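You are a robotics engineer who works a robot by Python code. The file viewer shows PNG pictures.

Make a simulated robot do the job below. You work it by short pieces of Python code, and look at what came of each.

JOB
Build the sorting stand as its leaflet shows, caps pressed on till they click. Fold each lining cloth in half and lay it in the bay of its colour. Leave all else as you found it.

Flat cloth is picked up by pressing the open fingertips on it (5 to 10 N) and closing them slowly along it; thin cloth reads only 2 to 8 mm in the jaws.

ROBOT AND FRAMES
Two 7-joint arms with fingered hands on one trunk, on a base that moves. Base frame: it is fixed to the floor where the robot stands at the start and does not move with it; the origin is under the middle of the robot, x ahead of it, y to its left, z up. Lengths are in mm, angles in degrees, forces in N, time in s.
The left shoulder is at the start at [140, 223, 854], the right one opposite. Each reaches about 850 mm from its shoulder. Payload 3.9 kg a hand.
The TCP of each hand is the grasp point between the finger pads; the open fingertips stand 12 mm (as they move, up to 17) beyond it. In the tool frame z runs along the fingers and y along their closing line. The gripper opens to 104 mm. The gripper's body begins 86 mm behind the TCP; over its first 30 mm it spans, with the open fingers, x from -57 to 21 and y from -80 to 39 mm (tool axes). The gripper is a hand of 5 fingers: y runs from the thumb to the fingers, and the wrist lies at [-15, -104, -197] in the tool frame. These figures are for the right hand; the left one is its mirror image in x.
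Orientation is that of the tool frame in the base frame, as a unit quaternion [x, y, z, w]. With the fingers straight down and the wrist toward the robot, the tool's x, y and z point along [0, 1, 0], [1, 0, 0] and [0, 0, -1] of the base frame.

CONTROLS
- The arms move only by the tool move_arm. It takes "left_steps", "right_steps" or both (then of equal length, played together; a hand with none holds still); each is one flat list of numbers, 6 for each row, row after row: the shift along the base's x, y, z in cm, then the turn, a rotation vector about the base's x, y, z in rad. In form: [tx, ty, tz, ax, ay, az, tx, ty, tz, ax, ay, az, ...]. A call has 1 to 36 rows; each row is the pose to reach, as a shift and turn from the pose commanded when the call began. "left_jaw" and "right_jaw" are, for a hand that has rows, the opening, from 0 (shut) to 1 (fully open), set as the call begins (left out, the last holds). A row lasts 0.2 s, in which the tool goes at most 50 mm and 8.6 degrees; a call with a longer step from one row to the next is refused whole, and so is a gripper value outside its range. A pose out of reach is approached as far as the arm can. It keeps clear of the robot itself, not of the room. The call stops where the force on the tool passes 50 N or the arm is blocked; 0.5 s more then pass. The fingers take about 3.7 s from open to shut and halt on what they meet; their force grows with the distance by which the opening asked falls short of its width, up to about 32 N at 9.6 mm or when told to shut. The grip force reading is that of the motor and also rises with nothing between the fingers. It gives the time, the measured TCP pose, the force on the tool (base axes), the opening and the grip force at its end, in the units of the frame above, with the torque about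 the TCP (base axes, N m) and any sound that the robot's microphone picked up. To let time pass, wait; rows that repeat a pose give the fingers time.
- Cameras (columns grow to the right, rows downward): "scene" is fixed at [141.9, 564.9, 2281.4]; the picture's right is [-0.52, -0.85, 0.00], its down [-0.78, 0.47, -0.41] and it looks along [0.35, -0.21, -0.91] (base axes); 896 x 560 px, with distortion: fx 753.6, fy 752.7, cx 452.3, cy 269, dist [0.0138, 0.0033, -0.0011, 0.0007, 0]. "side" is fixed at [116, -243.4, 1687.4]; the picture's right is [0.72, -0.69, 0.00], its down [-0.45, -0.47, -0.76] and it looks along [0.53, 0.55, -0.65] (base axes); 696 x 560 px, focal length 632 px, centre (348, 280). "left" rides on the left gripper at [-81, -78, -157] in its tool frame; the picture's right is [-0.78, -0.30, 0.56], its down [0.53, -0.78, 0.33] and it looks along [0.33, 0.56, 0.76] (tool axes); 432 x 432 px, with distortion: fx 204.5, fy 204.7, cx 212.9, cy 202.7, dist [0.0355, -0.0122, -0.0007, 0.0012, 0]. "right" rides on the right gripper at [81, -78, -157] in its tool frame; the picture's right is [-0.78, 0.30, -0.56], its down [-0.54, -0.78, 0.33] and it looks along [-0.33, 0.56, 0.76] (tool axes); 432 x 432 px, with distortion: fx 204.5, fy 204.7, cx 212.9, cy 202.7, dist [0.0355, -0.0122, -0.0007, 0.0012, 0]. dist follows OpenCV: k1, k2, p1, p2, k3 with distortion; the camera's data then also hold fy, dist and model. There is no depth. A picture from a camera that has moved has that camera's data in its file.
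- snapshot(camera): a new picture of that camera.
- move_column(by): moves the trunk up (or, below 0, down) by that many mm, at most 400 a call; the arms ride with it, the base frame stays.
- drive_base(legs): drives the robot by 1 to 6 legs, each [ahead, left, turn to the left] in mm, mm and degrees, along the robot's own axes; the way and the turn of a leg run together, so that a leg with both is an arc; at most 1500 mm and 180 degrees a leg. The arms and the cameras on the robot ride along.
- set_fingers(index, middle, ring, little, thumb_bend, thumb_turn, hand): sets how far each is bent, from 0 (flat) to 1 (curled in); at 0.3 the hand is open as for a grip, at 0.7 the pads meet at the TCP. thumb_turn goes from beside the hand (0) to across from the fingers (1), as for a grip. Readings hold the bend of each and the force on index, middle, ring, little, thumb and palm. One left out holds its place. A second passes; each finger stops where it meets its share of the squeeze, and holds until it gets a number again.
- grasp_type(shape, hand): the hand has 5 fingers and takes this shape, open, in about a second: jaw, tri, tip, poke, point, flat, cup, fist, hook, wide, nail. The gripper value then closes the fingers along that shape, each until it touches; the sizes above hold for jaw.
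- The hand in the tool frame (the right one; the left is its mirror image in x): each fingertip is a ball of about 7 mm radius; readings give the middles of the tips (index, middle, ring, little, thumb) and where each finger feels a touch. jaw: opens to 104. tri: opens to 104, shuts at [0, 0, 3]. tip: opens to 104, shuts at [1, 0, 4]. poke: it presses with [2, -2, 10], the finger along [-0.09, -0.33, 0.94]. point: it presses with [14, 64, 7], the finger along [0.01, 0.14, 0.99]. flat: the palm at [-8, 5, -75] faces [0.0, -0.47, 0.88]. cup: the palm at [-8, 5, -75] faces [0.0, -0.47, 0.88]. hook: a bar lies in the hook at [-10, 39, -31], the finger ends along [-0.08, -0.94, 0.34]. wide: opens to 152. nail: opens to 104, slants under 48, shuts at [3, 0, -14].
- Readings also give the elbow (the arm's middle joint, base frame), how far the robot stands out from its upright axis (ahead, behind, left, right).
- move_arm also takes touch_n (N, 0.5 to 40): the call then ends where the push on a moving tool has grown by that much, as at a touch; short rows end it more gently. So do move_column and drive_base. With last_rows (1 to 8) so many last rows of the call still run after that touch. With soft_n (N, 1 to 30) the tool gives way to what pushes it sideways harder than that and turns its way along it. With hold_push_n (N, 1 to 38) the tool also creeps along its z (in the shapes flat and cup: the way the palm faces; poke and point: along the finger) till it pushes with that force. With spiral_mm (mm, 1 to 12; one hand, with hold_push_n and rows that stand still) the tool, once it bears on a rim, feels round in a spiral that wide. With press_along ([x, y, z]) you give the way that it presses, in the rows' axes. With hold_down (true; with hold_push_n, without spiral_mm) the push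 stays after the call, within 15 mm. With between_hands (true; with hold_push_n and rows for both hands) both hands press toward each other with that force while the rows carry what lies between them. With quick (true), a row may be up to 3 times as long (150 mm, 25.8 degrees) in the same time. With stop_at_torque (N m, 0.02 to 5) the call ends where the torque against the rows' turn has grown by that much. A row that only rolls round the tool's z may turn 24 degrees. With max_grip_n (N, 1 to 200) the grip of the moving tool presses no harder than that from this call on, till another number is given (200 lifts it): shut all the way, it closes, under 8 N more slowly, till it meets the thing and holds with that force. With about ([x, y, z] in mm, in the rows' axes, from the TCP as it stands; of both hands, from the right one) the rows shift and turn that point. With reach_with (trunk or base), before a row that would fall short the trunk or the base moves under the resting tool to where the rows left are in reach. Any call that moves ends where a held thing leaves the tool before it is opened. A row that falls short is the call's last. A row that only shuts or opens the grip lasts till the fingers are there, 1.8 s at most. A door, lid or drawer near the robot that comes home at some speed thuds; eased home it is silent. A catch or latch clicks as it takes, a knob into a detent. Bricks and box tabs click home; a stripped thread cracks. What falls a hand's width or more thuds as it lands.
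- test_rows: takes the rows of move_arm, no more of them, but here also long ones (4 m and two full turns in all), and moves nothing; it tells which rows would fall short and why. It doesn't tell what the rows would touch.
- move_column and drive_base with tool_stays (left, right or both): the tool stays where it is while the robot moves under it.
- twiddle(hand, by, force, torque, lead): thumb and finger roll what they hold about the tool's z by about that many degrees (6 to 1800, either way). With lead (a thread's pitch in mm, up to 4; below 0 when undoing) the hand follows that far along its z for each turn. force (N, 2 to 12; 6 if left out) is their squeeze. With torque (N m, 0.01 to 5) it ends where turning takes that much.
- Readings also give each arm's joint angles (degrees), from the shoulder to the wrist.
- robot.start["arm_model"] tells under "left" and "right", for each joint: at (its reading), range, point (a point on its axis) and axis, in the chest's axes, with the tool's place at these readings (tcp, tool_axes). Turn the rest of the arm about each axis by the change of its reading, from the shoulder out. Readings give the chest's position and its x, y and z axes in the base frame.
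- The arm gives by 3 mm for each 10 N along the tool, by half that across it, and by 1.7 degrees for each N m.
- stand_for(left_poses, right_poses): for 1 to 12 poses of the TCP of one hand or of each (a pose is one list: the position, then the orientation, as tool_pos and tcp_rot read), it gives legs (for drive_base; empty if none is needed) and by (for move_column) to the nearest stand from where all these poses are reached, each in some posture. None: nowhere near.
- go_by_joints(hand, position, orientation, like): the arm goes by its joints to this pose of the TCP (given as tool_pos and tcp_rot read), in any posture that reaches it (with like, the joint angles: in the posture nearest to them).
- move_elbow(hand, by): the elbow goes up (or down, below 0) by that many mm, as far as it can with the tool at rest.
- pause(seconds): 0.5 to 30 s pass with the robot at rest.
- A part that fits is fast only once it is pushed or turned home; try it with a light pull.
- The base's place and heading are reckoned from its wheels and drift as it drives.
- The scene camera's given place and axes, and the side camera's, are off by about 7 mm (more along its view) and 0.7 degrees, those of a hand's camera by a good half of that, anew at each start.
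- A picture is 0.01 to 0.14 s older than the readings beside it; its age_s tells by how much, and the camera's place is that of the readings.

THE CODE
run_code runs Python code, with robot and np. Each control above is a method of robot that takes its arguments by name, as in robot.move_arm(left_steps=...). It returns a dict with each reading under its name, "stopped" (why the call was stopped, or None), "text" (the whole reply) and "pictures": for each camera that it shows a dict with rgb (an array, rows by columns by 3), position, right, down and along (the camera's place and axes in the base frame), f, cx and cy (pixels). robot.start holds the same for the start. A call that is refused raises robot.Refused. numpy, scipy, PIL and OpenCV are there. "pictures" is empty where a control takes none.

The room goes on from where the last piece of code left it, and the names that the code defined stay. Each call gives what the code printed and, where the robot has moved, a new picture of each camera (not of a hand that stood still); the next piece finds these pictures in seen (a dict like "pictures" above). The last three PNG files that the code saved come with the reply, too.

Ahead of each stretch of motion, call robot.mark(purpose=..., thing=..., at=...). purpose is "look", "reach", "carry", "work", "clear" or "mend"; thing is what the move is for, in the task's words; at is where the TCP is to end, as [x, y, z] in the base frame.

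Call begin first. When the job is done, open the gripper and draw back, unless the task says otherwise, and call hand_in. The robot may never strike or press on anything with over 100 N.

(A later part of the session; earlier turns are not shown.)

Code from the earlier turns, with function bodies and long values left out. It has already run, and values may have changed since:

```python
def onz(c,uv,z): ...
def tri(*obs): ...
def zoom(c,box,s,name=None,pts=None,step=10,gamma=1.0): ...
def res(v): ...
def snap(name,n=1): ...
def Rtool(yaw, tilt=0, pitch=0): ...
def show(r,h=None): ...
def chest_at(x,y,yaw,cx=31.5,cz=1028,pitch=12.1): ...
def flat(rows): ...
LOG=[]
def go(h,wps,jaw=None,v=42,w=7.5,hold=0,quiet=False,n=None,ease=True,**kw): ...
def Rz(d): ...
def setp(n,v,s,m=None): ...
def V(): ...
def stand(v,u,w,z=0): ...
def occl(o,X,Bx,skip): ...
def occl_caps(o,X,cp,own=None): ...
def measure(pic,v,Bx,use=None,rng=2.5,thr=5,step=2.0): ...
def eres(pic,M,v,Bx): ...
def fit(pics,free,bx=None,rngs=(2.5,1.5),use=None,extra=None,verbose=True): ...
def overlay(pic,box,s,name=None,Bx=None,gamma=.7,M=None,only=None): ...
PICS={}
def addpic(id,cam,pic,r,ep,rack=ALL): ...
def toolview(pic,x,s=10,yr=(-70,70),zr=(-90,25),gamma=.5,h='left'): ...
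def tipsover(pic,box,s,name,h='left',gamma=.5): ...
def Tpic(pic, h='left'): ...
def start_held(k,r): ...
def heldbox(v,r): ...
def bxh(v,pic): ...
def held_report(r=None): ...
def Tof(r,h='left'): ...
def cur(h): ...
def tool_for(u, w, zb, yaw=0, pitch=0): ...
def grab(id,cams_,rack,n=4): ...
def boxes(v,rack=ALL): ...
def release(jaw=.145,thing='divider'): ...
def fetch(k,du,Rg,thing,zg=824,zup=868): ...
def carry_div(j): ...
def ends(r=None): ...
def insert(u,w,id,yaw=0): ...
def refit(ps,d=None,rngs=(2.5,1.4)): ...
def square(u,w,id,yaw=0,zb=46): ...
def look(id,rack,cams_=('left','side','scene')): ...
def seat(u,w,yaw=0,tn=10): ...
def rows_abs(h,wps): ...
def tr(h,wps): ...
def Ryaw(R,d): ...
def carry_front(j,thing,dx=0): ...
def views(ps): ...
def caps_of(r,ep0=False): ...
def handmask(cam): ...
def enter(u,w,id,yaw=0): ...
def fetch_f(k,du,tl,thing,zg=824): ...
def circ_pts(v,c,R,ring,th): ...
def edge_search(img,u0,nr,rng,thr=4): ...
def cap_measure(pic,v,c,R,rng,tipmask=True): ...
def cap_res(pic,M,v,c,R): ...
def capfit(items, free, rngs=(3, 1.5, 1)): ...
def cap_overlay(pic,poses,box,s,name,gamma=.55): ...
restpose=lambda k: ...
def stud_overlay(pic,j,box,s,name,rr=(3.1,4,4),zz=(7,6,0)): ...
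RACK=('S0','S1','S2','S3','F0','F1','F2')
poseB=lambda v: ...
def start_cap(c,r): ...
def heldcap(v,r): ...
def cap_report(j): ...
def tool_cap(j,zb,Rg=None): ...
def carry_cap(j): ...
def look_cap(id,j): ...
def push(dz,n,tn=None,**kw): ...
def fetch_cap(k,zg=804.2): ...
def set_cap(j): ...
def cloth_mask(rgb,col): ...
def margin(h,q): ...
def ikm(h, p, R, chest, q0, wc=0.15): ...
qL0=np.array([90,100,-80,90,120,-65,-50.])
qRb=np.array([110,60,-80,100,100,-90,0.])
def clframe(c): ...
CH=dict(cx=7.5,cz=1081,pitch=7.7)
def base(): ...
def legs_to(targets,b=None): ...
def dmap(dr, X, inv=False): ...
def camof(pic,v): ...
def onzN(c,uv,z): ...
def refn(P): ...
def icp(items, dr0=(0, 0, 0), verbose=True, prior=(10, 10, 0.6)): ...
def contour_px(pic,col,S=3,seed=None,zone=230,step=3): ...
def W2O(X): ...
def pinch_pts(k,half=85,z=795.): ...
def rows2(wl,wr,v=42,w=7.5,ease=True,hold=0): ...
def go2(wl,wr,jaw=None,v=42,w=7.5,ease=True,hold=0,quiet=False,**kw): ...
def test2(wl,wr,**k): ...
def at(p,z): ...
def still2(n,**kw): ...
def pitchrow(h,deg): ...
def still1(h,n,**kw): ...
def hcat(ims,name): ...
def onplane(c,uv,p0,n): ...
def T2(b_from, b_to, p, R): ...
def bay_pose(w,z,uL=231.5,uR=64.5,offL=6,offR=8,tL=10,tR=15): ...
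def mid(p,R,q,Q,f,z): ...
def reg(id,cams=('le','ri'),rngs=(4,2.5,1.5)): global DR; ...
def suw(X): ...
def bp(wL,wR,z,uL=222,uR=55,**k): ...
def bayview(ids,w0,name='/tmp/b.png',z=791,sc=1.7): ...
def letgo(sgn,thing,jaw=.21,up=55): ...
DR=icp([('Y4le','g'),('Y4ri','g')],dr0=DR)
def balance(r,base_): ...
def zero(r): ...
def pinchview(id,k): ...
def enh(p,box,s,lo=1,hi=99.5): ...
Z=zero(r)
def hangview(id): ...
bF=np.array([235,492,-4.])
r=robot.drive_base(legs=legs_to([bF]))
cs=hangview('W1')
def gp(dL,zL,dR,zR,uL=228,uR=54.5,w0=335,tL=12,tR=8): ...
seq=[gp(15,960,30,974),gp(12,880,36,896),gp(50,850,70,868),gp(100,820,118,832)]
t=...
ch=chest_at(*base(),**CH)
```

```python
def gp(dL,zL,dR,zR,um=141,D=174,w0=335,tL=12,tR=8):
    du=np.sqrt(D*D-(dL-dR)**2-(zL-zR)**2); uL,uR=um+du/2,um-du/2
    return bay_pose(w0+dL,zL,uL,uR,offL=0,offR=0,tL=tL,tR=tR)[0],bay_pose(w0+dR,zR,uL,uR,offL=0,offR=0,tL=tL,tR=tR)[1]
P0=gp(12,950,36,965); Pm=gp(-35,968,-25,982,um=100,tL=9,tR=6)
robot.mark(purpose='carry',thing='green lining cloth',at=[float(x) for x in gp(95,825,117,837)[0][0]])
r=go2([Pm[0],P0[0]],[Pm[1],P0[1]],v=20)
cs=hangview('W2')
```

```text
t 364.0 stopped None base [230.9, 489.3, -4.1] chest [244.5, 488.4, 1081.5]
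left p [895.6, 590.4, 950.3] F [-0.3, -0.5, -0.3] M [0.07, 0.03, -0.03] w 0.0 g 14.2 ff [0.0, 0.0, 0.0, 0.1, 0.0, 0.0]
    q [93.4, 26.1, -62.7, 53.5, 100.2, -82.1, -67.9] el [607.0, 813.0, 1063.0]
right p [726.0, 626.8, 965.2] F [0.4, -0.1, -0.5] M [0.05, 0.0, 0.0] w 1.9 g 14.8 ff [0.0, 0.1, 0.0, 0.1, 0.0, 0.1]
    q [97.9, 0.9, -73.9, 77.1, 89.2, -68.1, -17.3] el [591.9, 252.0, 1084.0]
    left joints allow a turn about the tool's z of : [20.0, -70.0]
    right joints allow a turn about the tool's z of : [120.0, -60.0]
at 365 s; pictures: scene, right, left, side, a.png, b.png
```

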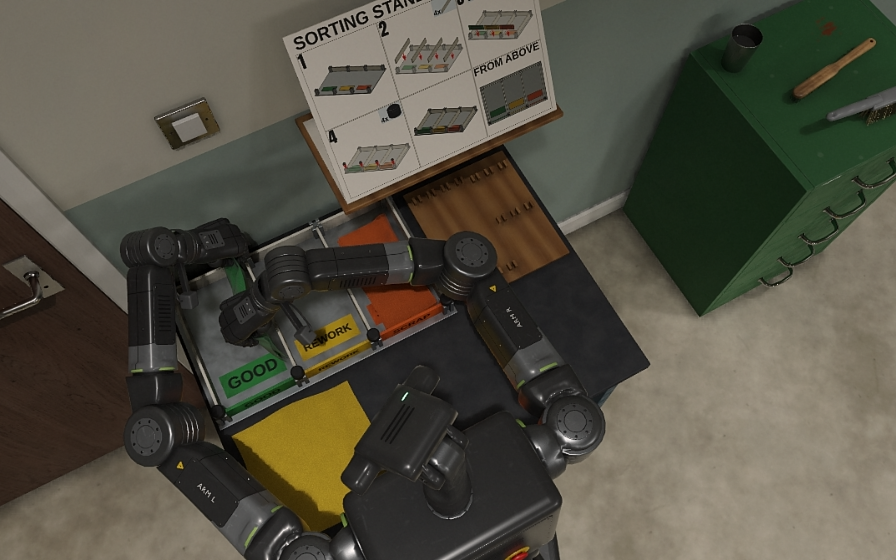

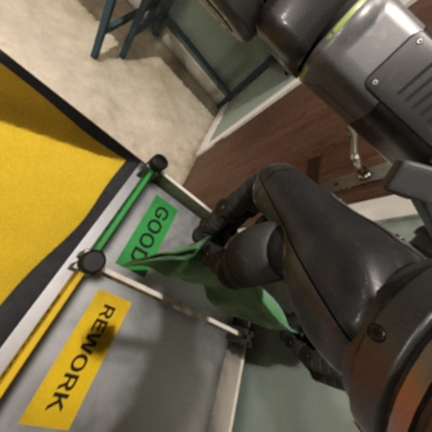

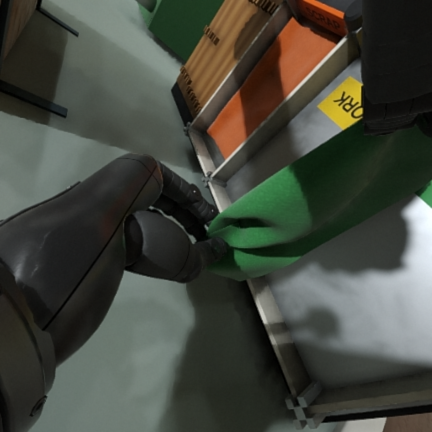

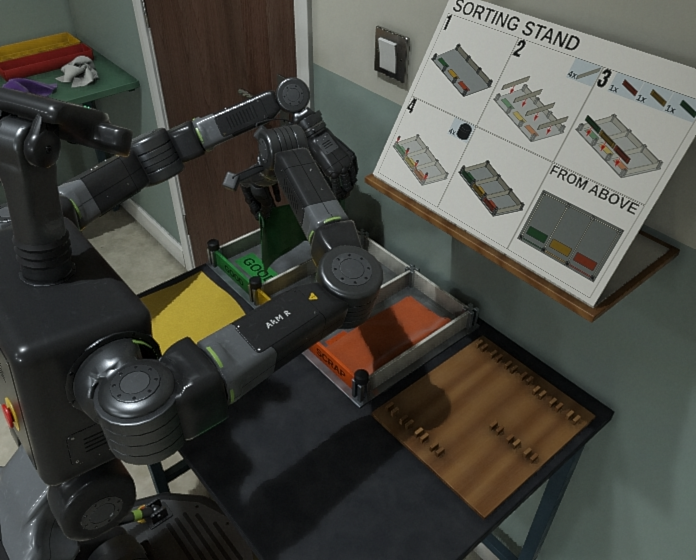

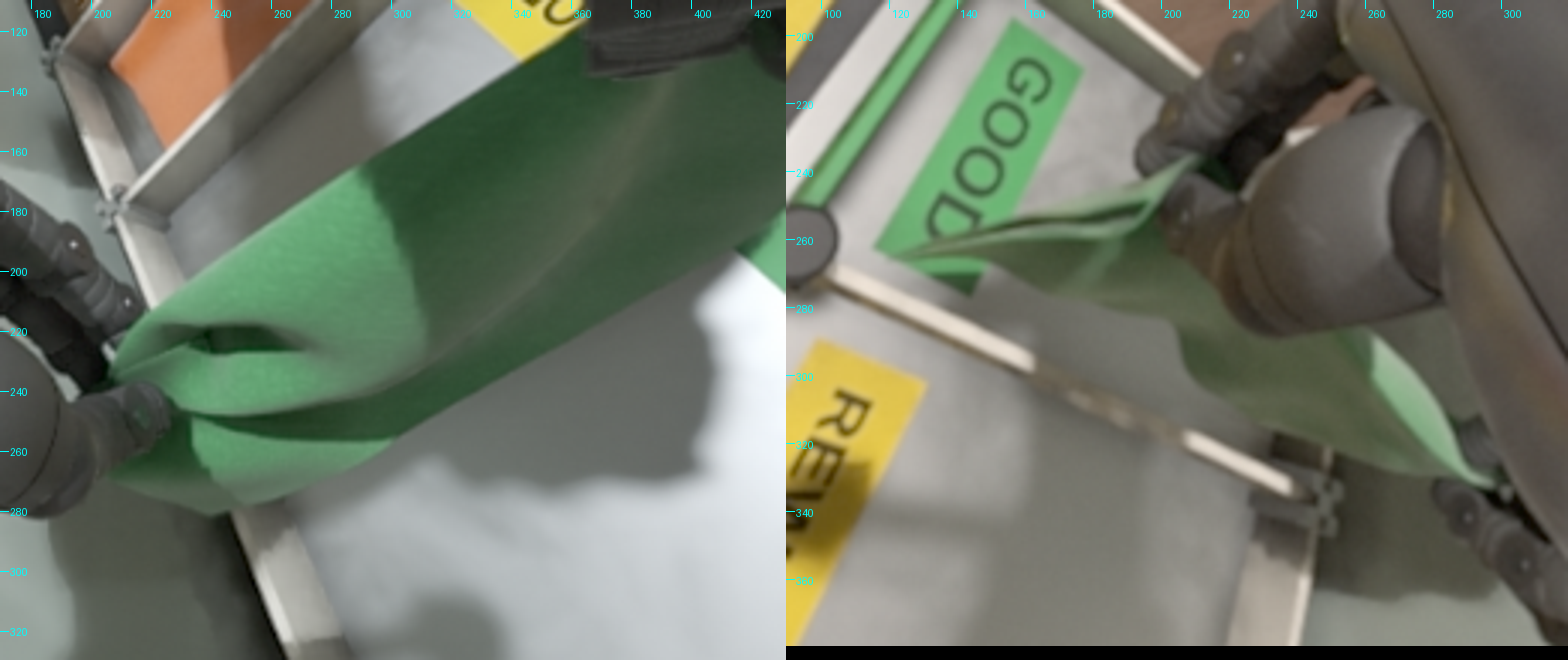

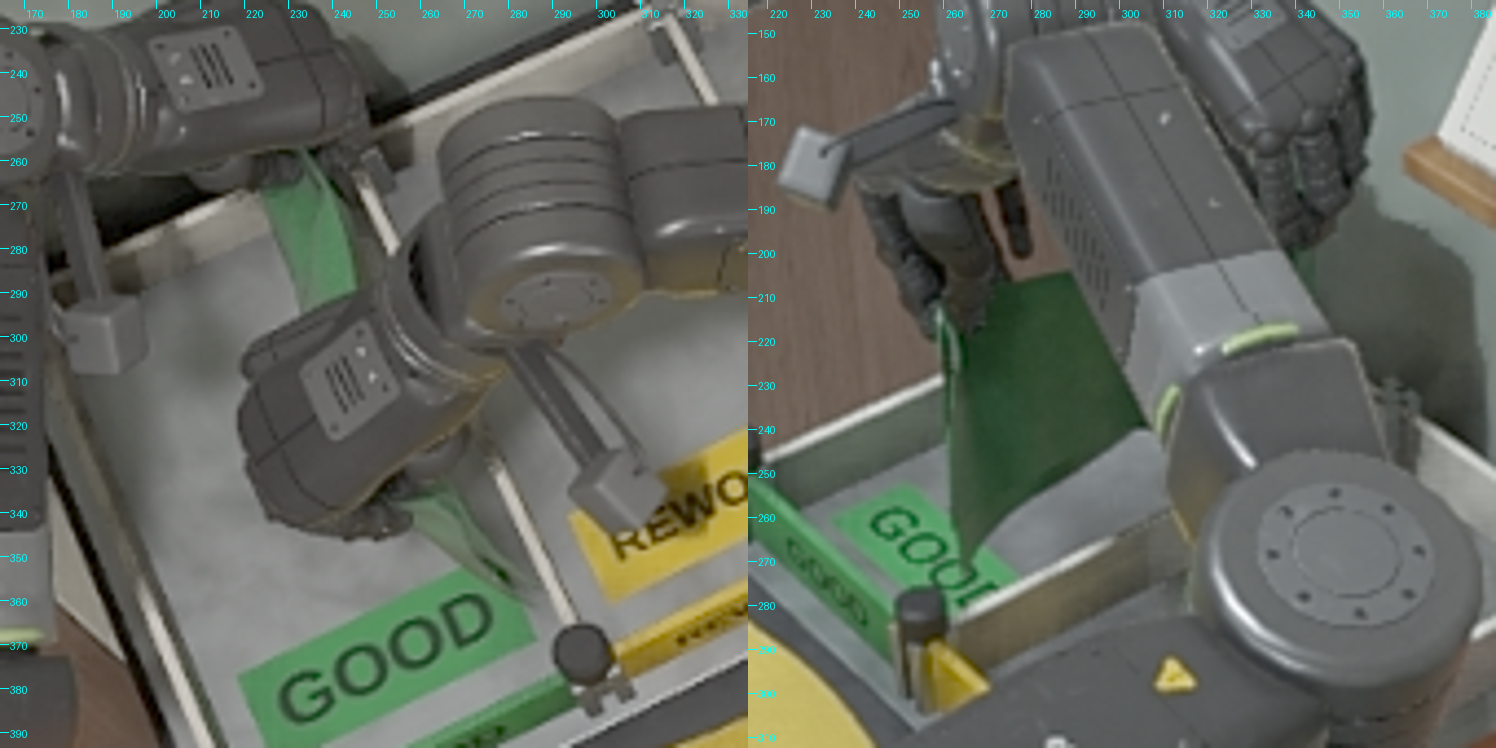

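```python
for nm,o in (('near A',[('sc',(284,361)),('ri',(120,266)),('si',(264,274))]),('near top',[('sc',(264,334)),('ri',(198,244)),('si',(260,213))])):
    X,e=tri(*[(cs[k],uv) for k,uv in o]); print(nm,suw(X),e)
for z in (850,865,880,895): print(z,'far L',suw(onz(cs['le'],(240,281),z)),'mid L',suw(onz(cs['le'],(300,256),z)),'farR',suw(onz(cs['ri'],(237,321),z)),suw(onz(cs['ri'],(210,300),z)))
for h in ('left','right'): print(h,suw(dmap(DR,cur(h)[0])))
```

```text
near A [ 31.66 343.51 839.16] [array([1.5, 0.6]), array([ 2.1, -1.6]), array([ 0.6, -0.2])]
near top [ 38.75 351.64 985.98] [array([-0.4,  2. ]), array([2.9, 5.4]), array([-0.5, -0.1])]
850 far L [290.08 365.22 850.  ] mid L [202.26 373.49 850.  ] farR [237.47 344.03 850.  ] [171.77 352.54 850.  ]
865 far L [279.06 369.   865.  ] mid L [196.93 376.73 865.  ] farR [221.53 341.23 865.  ] [159.58 349.26 865.  ]
880 far L [268.04 372.78 880.  ] mid L [191.6  379.98 880.  ] farR [205.6  338.44 880.  ] [147.39 345.98 880.  ]
895 far L [257.02 376.55 895.  ] mid L [186.26 383.22 895.  ] farR [189.66 335.65 895.  ] [135.2 342.7 895. ]
left [226.68 346.67 950.3 ]
right [ 54.93 370.98 965.2 ]
at 365 s; pictures: none, as the robot has not moved
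```

```python
seq=[gp(0,920,33,937,um=138),gp(-3,892,32,912,um=137),gp(9,868,47,888,um=137),gp(50,846,82,862,um=138),gp(90,826,114,838,um=139)]
r=go2([s[0] for s in seq],[s[1] for s in seq],v=12)
def bayshot(id,w0):
    grab(id,['left','right','scene','side'],RACK); setp('dr_'+id,DR.copy(),[8,8,.5])
    for c in ('le','ri'): PICS[id+c]['dr']='dr_'+id
    bayview([id+c for c in ('le','ri','sc','si')],w0)
    hcat([zoom(PICS[id+'le']['pic'],(160,110,432,400),2.6,None,step=20,gamma=.6),zoom(PICS[id+'ri']['pic'],(90,150,320,400),3,None,step=20,gamma=.6)],'/tmp/a.png')
bayshot('W3',332)
```

```text
t 368.8 stopped None base [230.9, 489.3, -4.1] chest [244.4, 489.2, 1081.4]
left p [898.6, 668.8, 825.2] F [-0.4, -0.4, -0.5] M [0.05, -0.03, 0.0] w 0.0 g 14.7 ff [0.0, 0.0, 0.1, 0.0, 0.1, 0.0]
    q [81.9, 33.0, -64.2, 50.8, 103.1, -75.8, -83.0] el [584.0, 850.0, 1008.0]
right p [729.2, 704.1, 837.8] F [0.4, 0.1, -0.1] M [0.0, 0.02, 0.02] w 1.9 g 14.6 ff [0.0, 0.0, 0.0, 0.0, 0.1, 0.1]
    q [89.1, -11.0, -85.3, 63.9, 83.2, -54.0, -19.9] el [584.0, 321.0, 1031.0]
    left joints allow a turn about the tool's z of : [30.0, -70.0]
    right joints allow a turn about the tool's z of : [80.0, -30.0]
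at 369 s; pictures: scene, right, left, side, b.png, a.png
```

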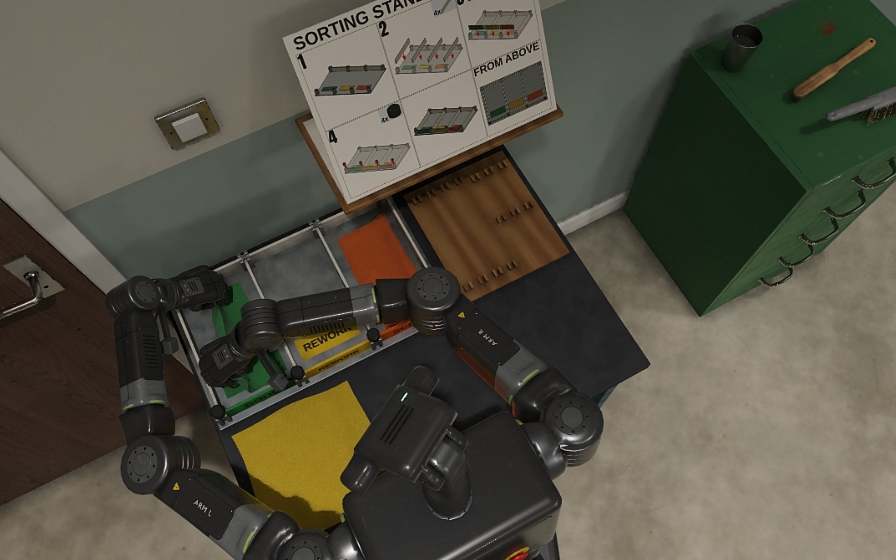

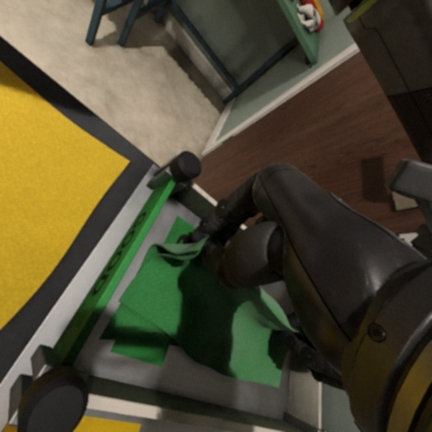

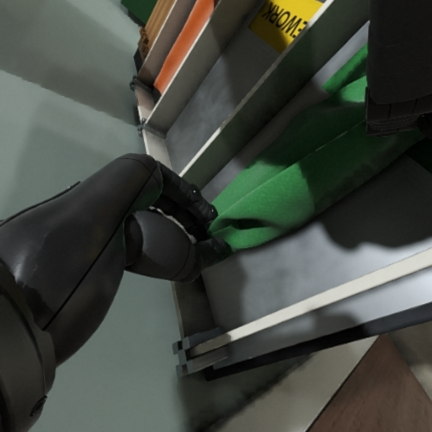

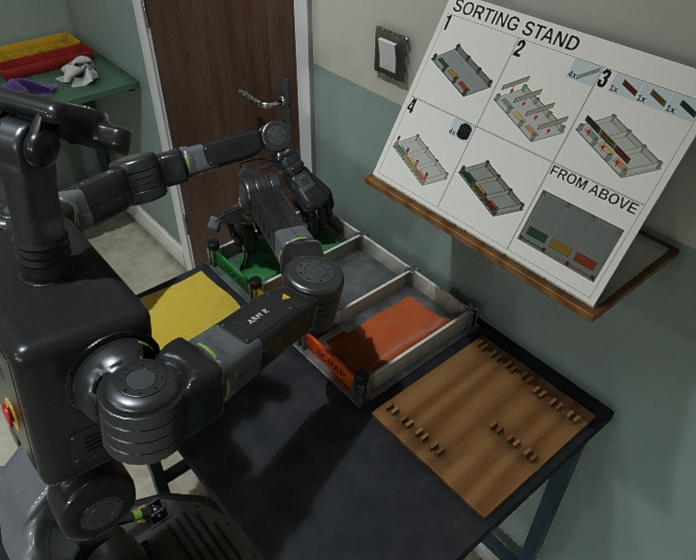

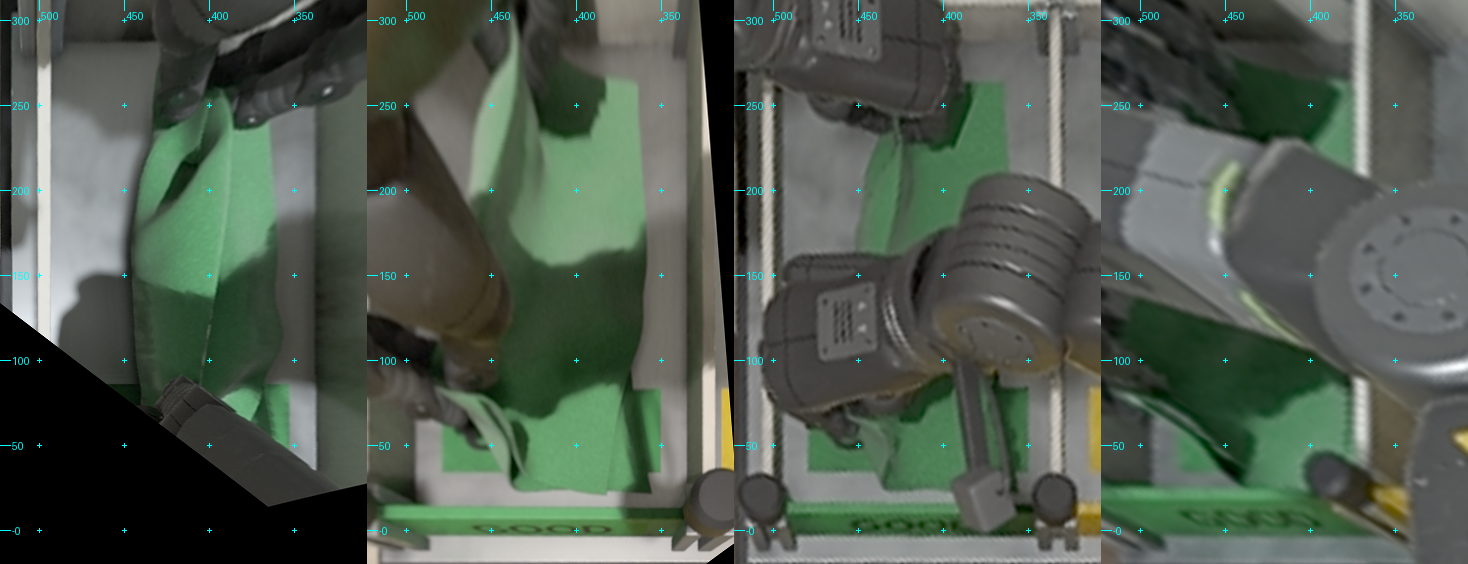

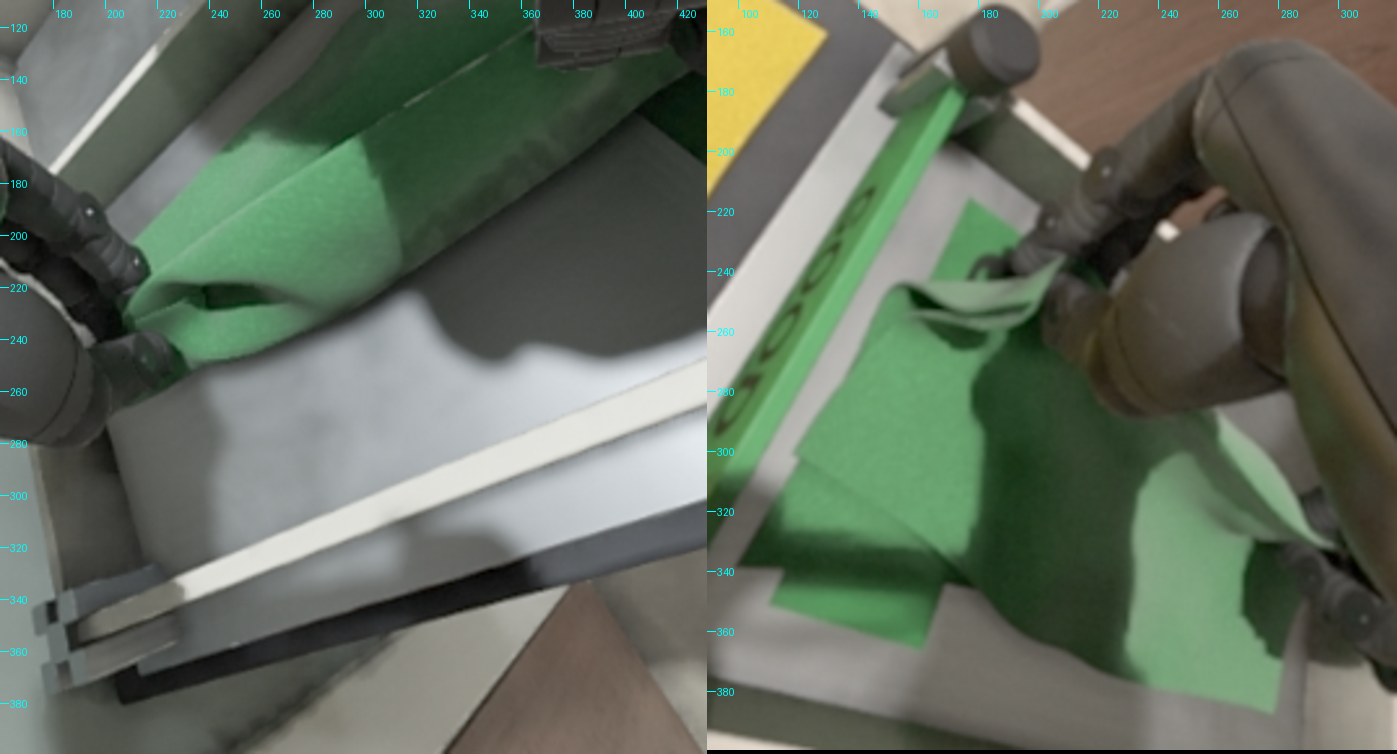

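```python
s=gp(106,818,123,832,um=139)
r=go2([s[0]],[s[1]],v=7,quiet=True); print(r['stopped'],r['left_contact_force'],r['right_contact_force'])
r=letgo(+1,'green lining cloth',jaw=.22,up=52)
bayshot('W4',332)
```

```text
None [-0.4, -0.2, 0.1] [0.3, 0.0, -0.1]
t 372.6 stopped None base [231.0, 489.3, -4.1] chest [244.8, 489.5, 1080.6]
left p [901.9, 689.6, 870.0] F [0.2, -0.6, -0.3] M [0.09, 0.02, -0.03] w 25.4 g 0.2 ff [0.0, 0.1, 0.0, 0.0, 0.0, 0.0]
    q [86.1, 34.1, -62.5, 49.3, 103.2, -81.2, -82.7] el [586.0, 855.0, 1028.0]
right p [730.8, 718.8, 884.0] F [-0.2, 0.1, -0.1] M [0.01, -0.02, -0.01] w 21.6 g 0.0 ff [0.1, 0.1, 0.0, 0.1, 0.0, 0.0]
    q [96.2, -14.1, -85.9, 59.8, 90.7, -55.7, -19.9] el [584.0, 338.0, 1069.0]
    left joints allow a turn about the tool's z of : [20.0, -70.0]
    right joints allow a turn about the tool's z of : [70.0, -20.0]
at 373 s; pictures: scene, right, left, side, b.png, a.png
```

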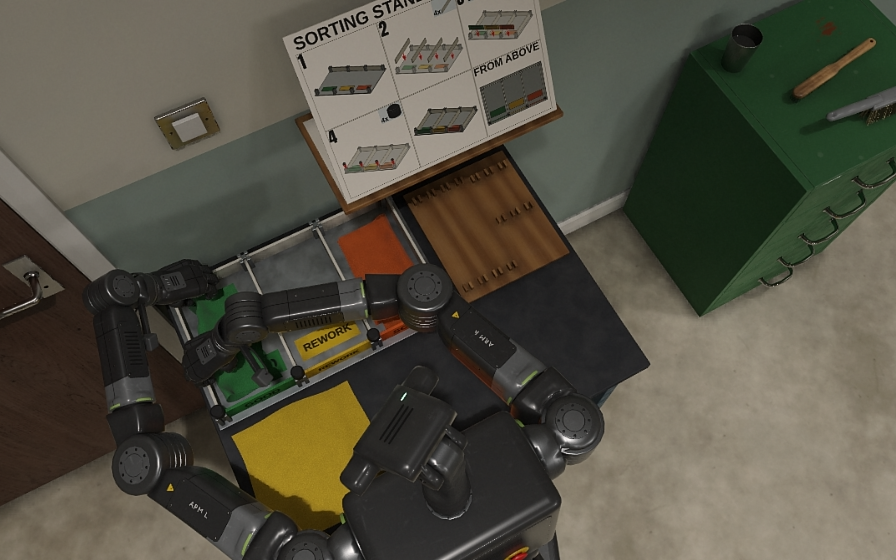

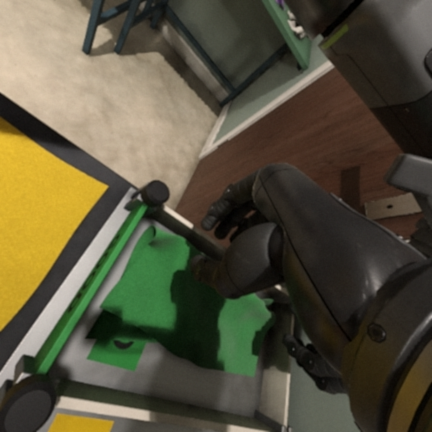

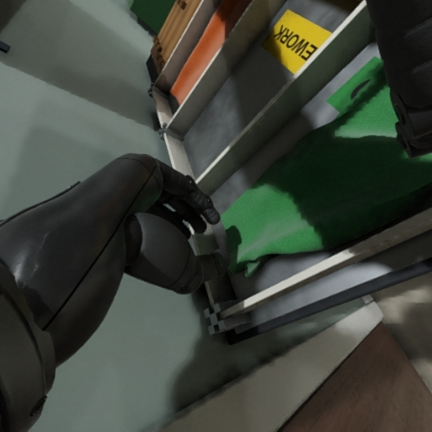

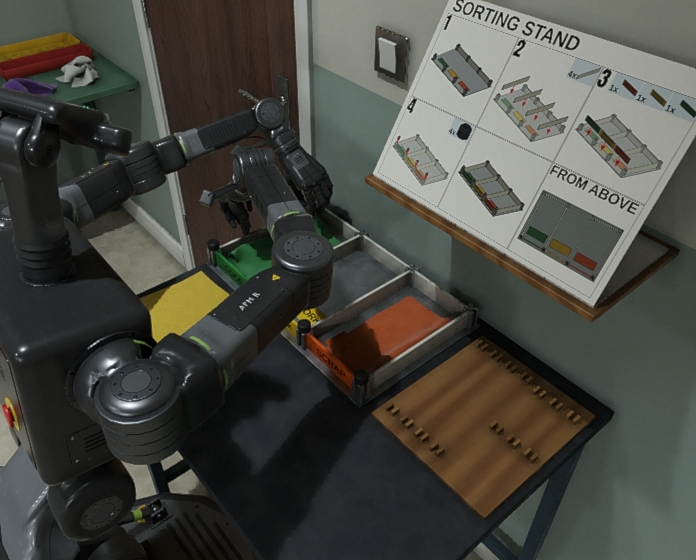

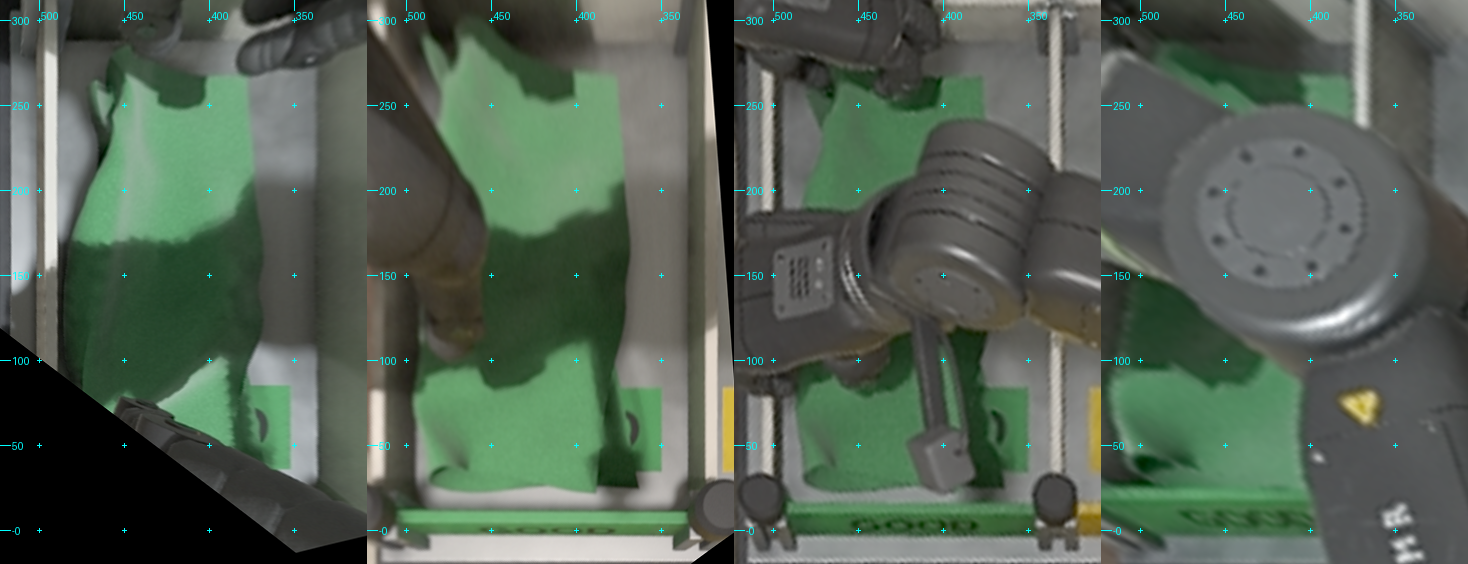

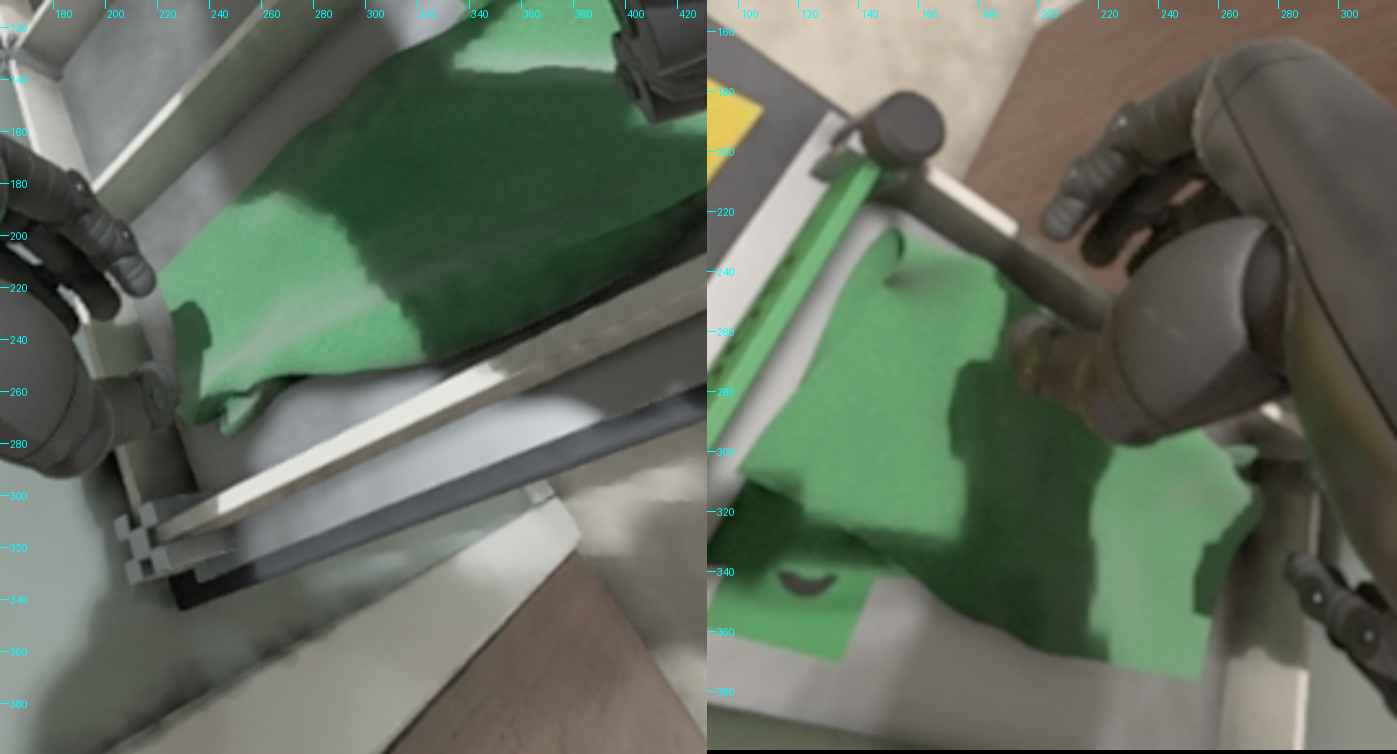

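```python
pl_=snap('left',12); pr_=snap('right',12)
def gam(p,box,s,g=.55,k=1.25):
    q=dict(rgb=np.clip(np.asarray(p['rgb'])*k,0,255)); return zoom(q,box,s,None,step=10,gamma=g)
hcat([gam(pl_,(215,185,335,295),6.5),gam(pr_,(205,280,295,390),6.5)],'/tmp/a.png')
hcat([gam(pr_,(85,210,215,355),6),gam(pl_,(300,50,432,250),4.3)],'/tmp/b.png')
v=V(); cs={k:camof(PICS['W4'+k],v) for k in ('le','ri','sc','si')}
for nm,o in (('tuck tip',[('le',(246,276)),('ri',(273,301))]),('far top',[('le',(232,272)),('ri',(272,312))]),('near fold',[('sc',(218,380)),('ri',(154,226))])):
    X,e=tri(*[(cs[k],uv) for k,uv in o]); print(nm,suw(X),e)
```

```text
tuck tip [243.07 474.92 823.34] [array([-2.1, -0.7]), array([-1. , -1.2])]
far top [264.51 462.42 811.17] [array([0.6, 0.2]), array([0.3, 0.3])]
near fold [ 25.78 463.05 872.11] [array([7.3, 7.4]), array([22.5,  2.8])]
at 373 s; pictures: a.png, b.png
```

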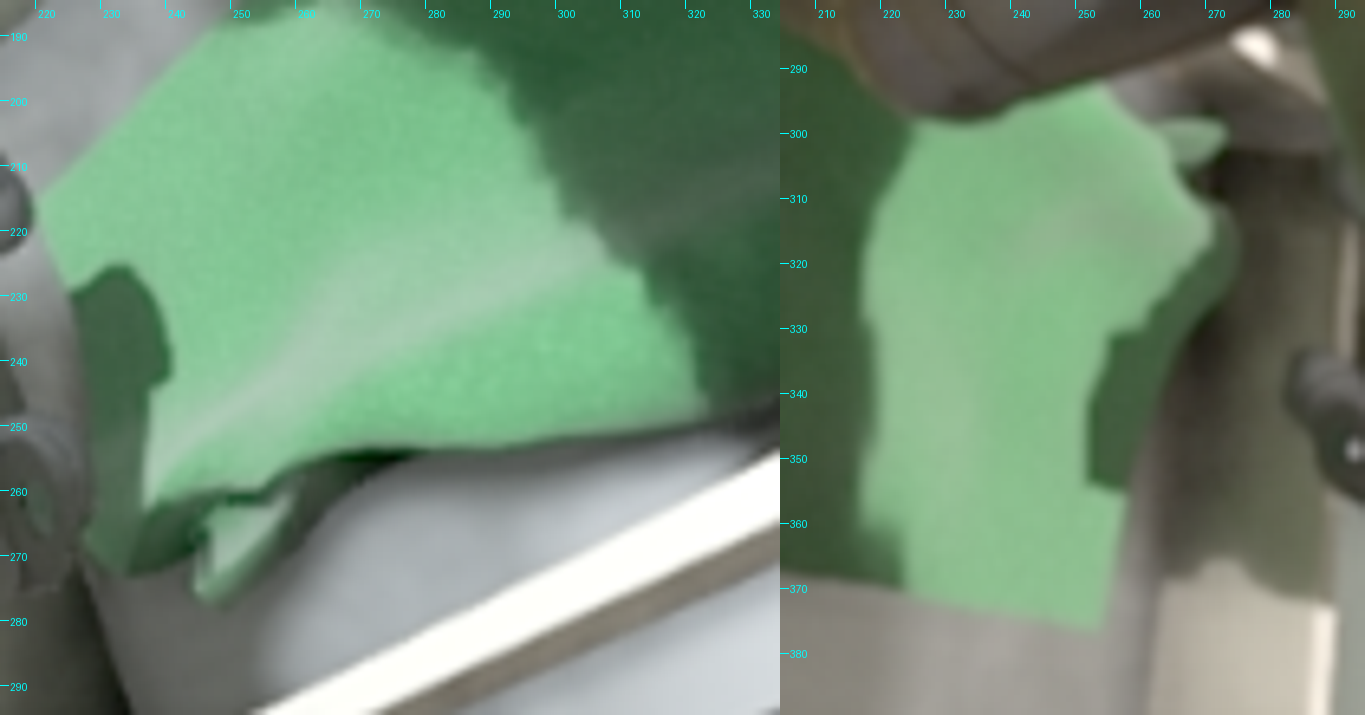

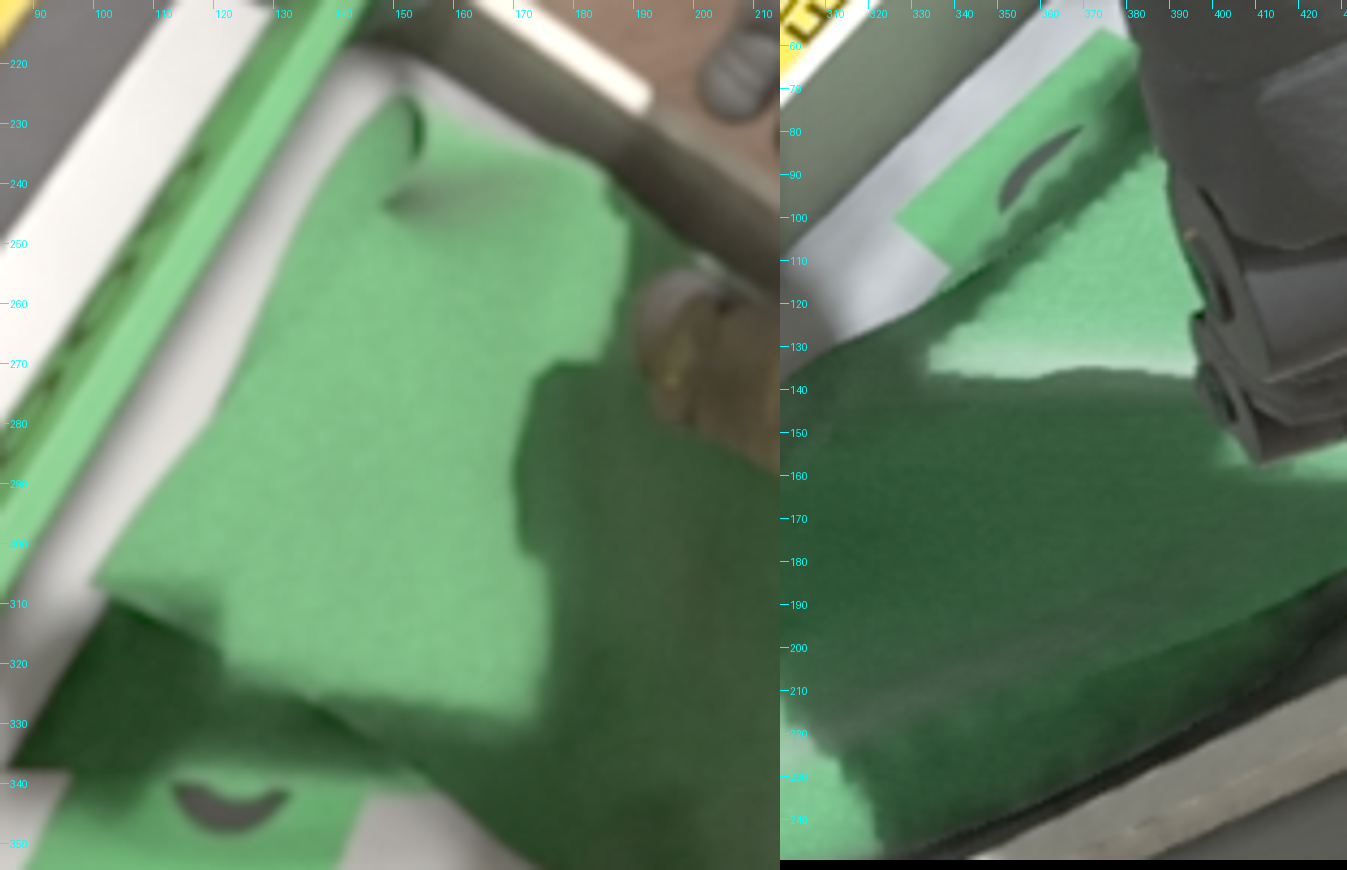

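```python
v=V(); ya=v['st'][2]-DR[2]; Rt=Rtool(ya+90,-6,-5)
tg=W2O(at(stand(v,48,430),809))
robot.mark(purpose='work',thing='green lining cloth',at=[float(x) for x in W2O(at(stand(v,48,408),801))])
r=go('right',[(at(tg,850)+[0,6,0],Rt),(tg,Rt)],v=18); Z['right']=zero(r)['right']
r=still1('right',4,hold_push_n=4)
n=5; s=np.linspace(0,1,n+1)[1:]; A=np.zeros((n,6)); A[:,:3]=np.outer(s,Rz(ya)@[0,-2.2,0])
r=robot.move_arm(right_steps=flat(A),hold_push_n=4); LOG.append(r); show(r,'right')
bayshot('W5',332)
```

```text
t 374.2 stopped None base [230.9, 489.3, -4.1] chest [244.3, 489.1, 1081.5]
right p [722.9, 686.1, 809.2] F [0.1, 0.4, -0.1] M [-0.02, 0.01, 0.01] w 21.6 g 0.0 ff [0.0, 0.0, 0.1, 0.0, 0.0, 0.0]
    q [86.4, -4.7, -89.0, 69.9, 86.3, -45.9, -21.0] el [586.0, 285.0, 1014.0]
    right joints allow a turn about the tool's z of : [100.0, -40.0]
t 375.4 stopped None base [230.9, 489.3, -4.1] chest [244.4, 489.1, 1081.5]
right p [724.1, 686.5, 802.2] F [0.1, 0.3, 0.7] M [-0.05, 0.03, 0.02] w 21.6 g 0.0 ff [0.0, 0.1, 0.0, 0.1, 0.0, 0.1]
    q [85.6, -5.0, -89.1, 69.1, 86.1, -45.5, -21.7] el [585.0, 287.0, 1009.0]
    left_mean force : [0.25, -0.58, -0.14]
    right_mean force : [0.13, 0.3, 0.14]
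    right joints allow a turn about the tool's z of : [100.0, -40.0]
t 377.0 stopped None base [231.0, 489.3, -4.1] chest [244.0, 489.0, 1081.5]
right p [722.6, 666.0, 801.0] F [0.5, 1.2, 5.7] M [-0.1, 0.03, 0.03] w 21.4 g 0.0 ff [0.0, 0.1, 0.1, 0.0, 0.0, 0.0]
    q [85.3, -1.2, -89.0, 73.3, 85.4, -45.5, -21.2] el [585.0, 265.0, 1007.0]
    right joints allow a turn about the tool's z of : [110.0, -50.0]
at 377 s; pictures: scene, right, side, b.png, a.png
```

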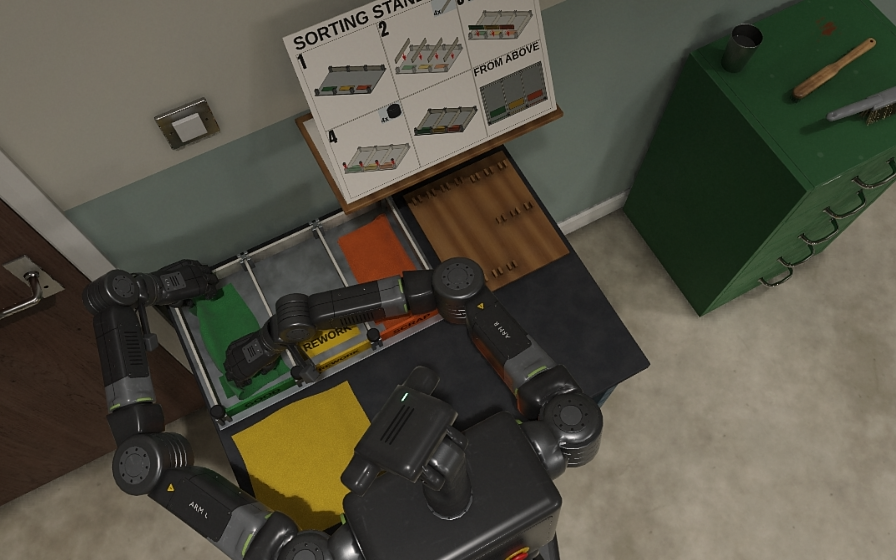

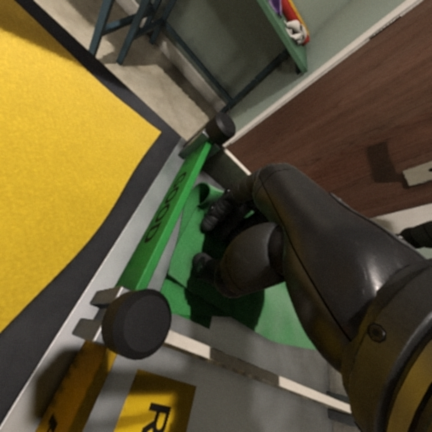

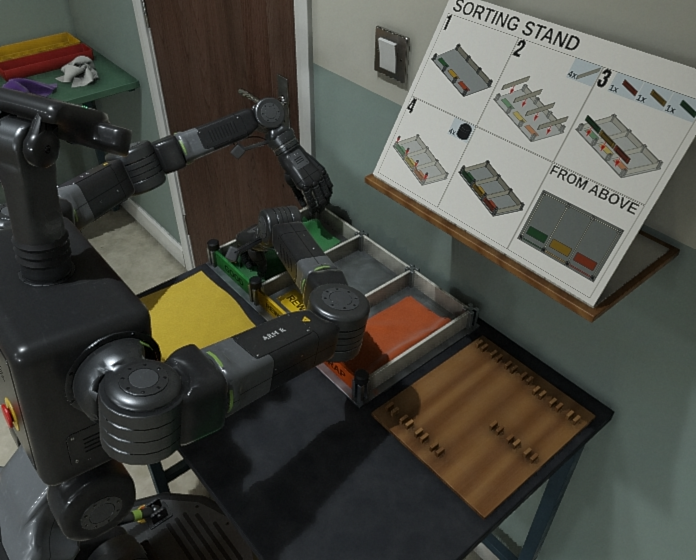

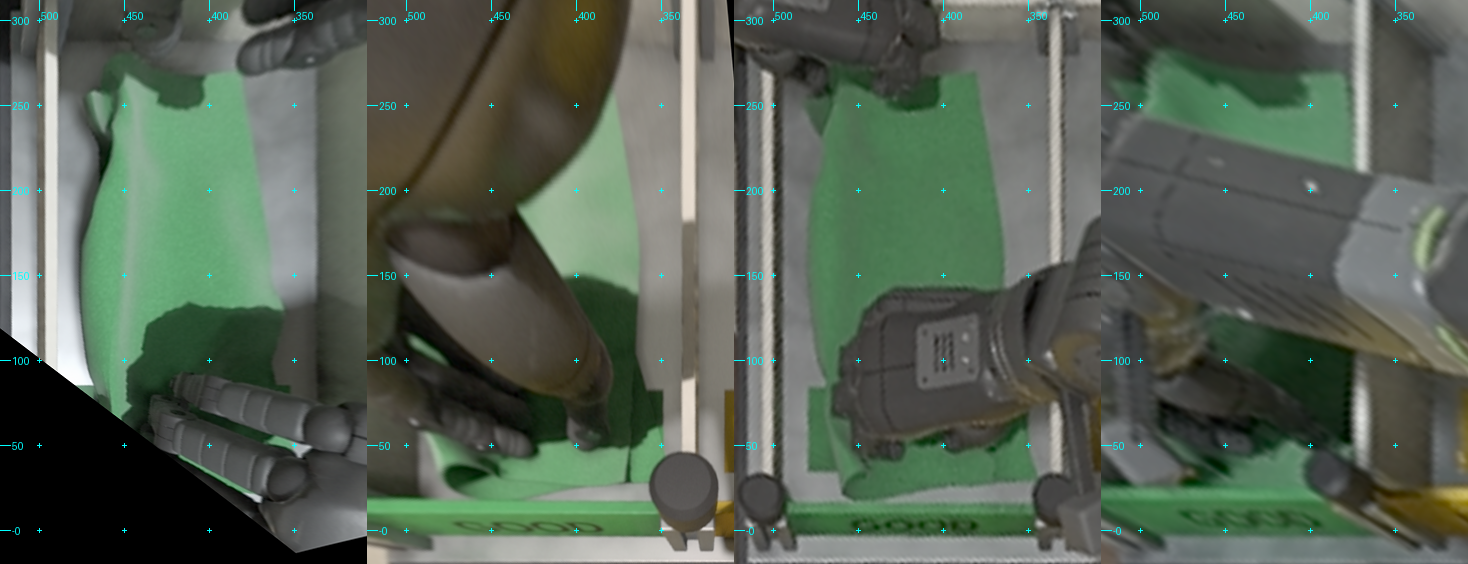

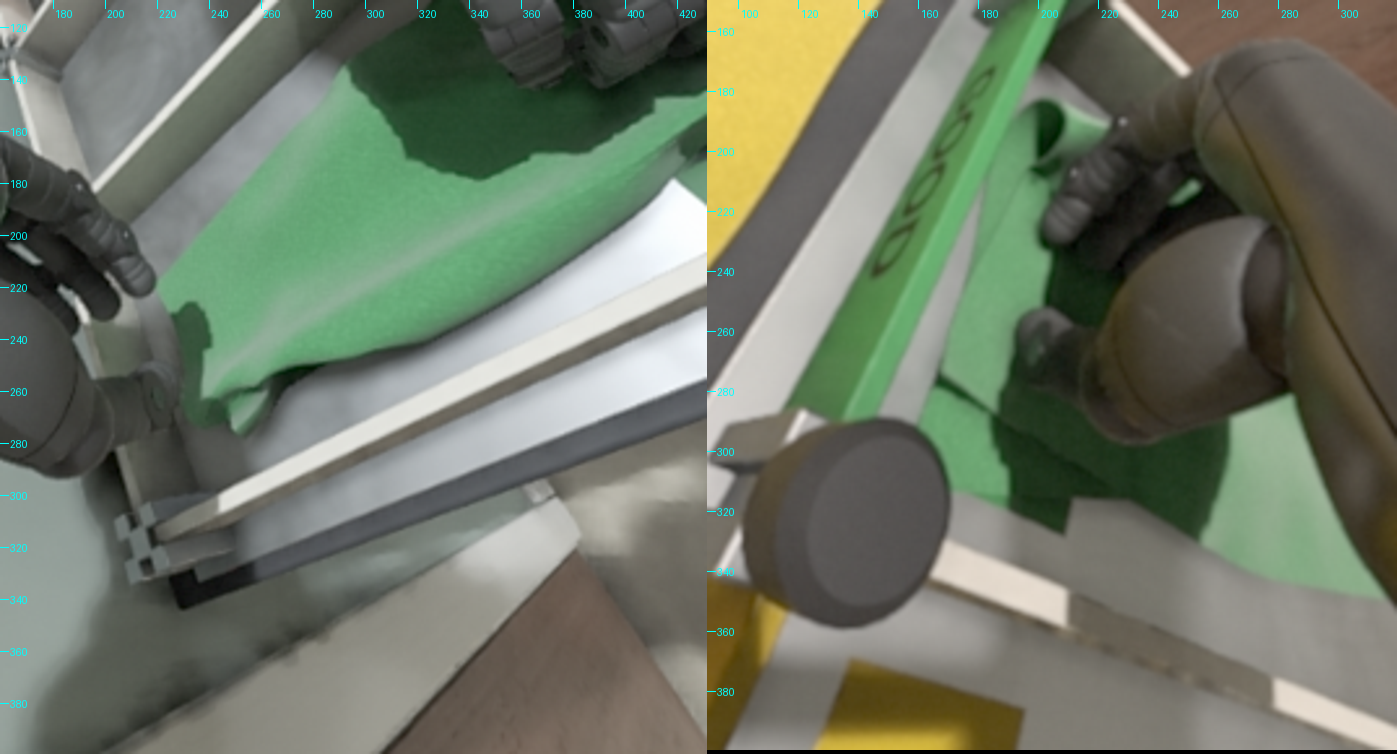

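```python
pL,pR,a=pinch_pts('y',half=84); d=np.array([np.cos(np.radians(a)),np.sin(np.radians(a))])
p,R=cur('right')
robot.mark(purpose='clear',thing='green lining cloth',at=[float(x) for x in p+[0,0,75]])
r=go('right',[(p+[0,0,14],R),(p+[-3,0,75],Rtool(ya+90,-5,0))],v=18)
bayshot('W6',332)
```

```text
t 378.4 stopped None base [230.9, 489.3, -4.1] chest [244.3, 489.3, 1081.5]
right p [719.4, 665.4, 873.3] F [-0.2, -0.1, -0.2] M [0.05, -0.02, -0.01] w 23.5 g 0.2 ff [0.1, 0.1, 0.0, 0.0, 0.0, 0.0]
    q [93.3, -3.9, -84.5, 71.7, 90.4, -57.2, -18.6] el [591.0, 280.0, 1054.0]
    right joints allow a turn about the tool's z of : [100.0, -40.0]
at 378 s; pictures: scene, right, side, b.png, a.png
```

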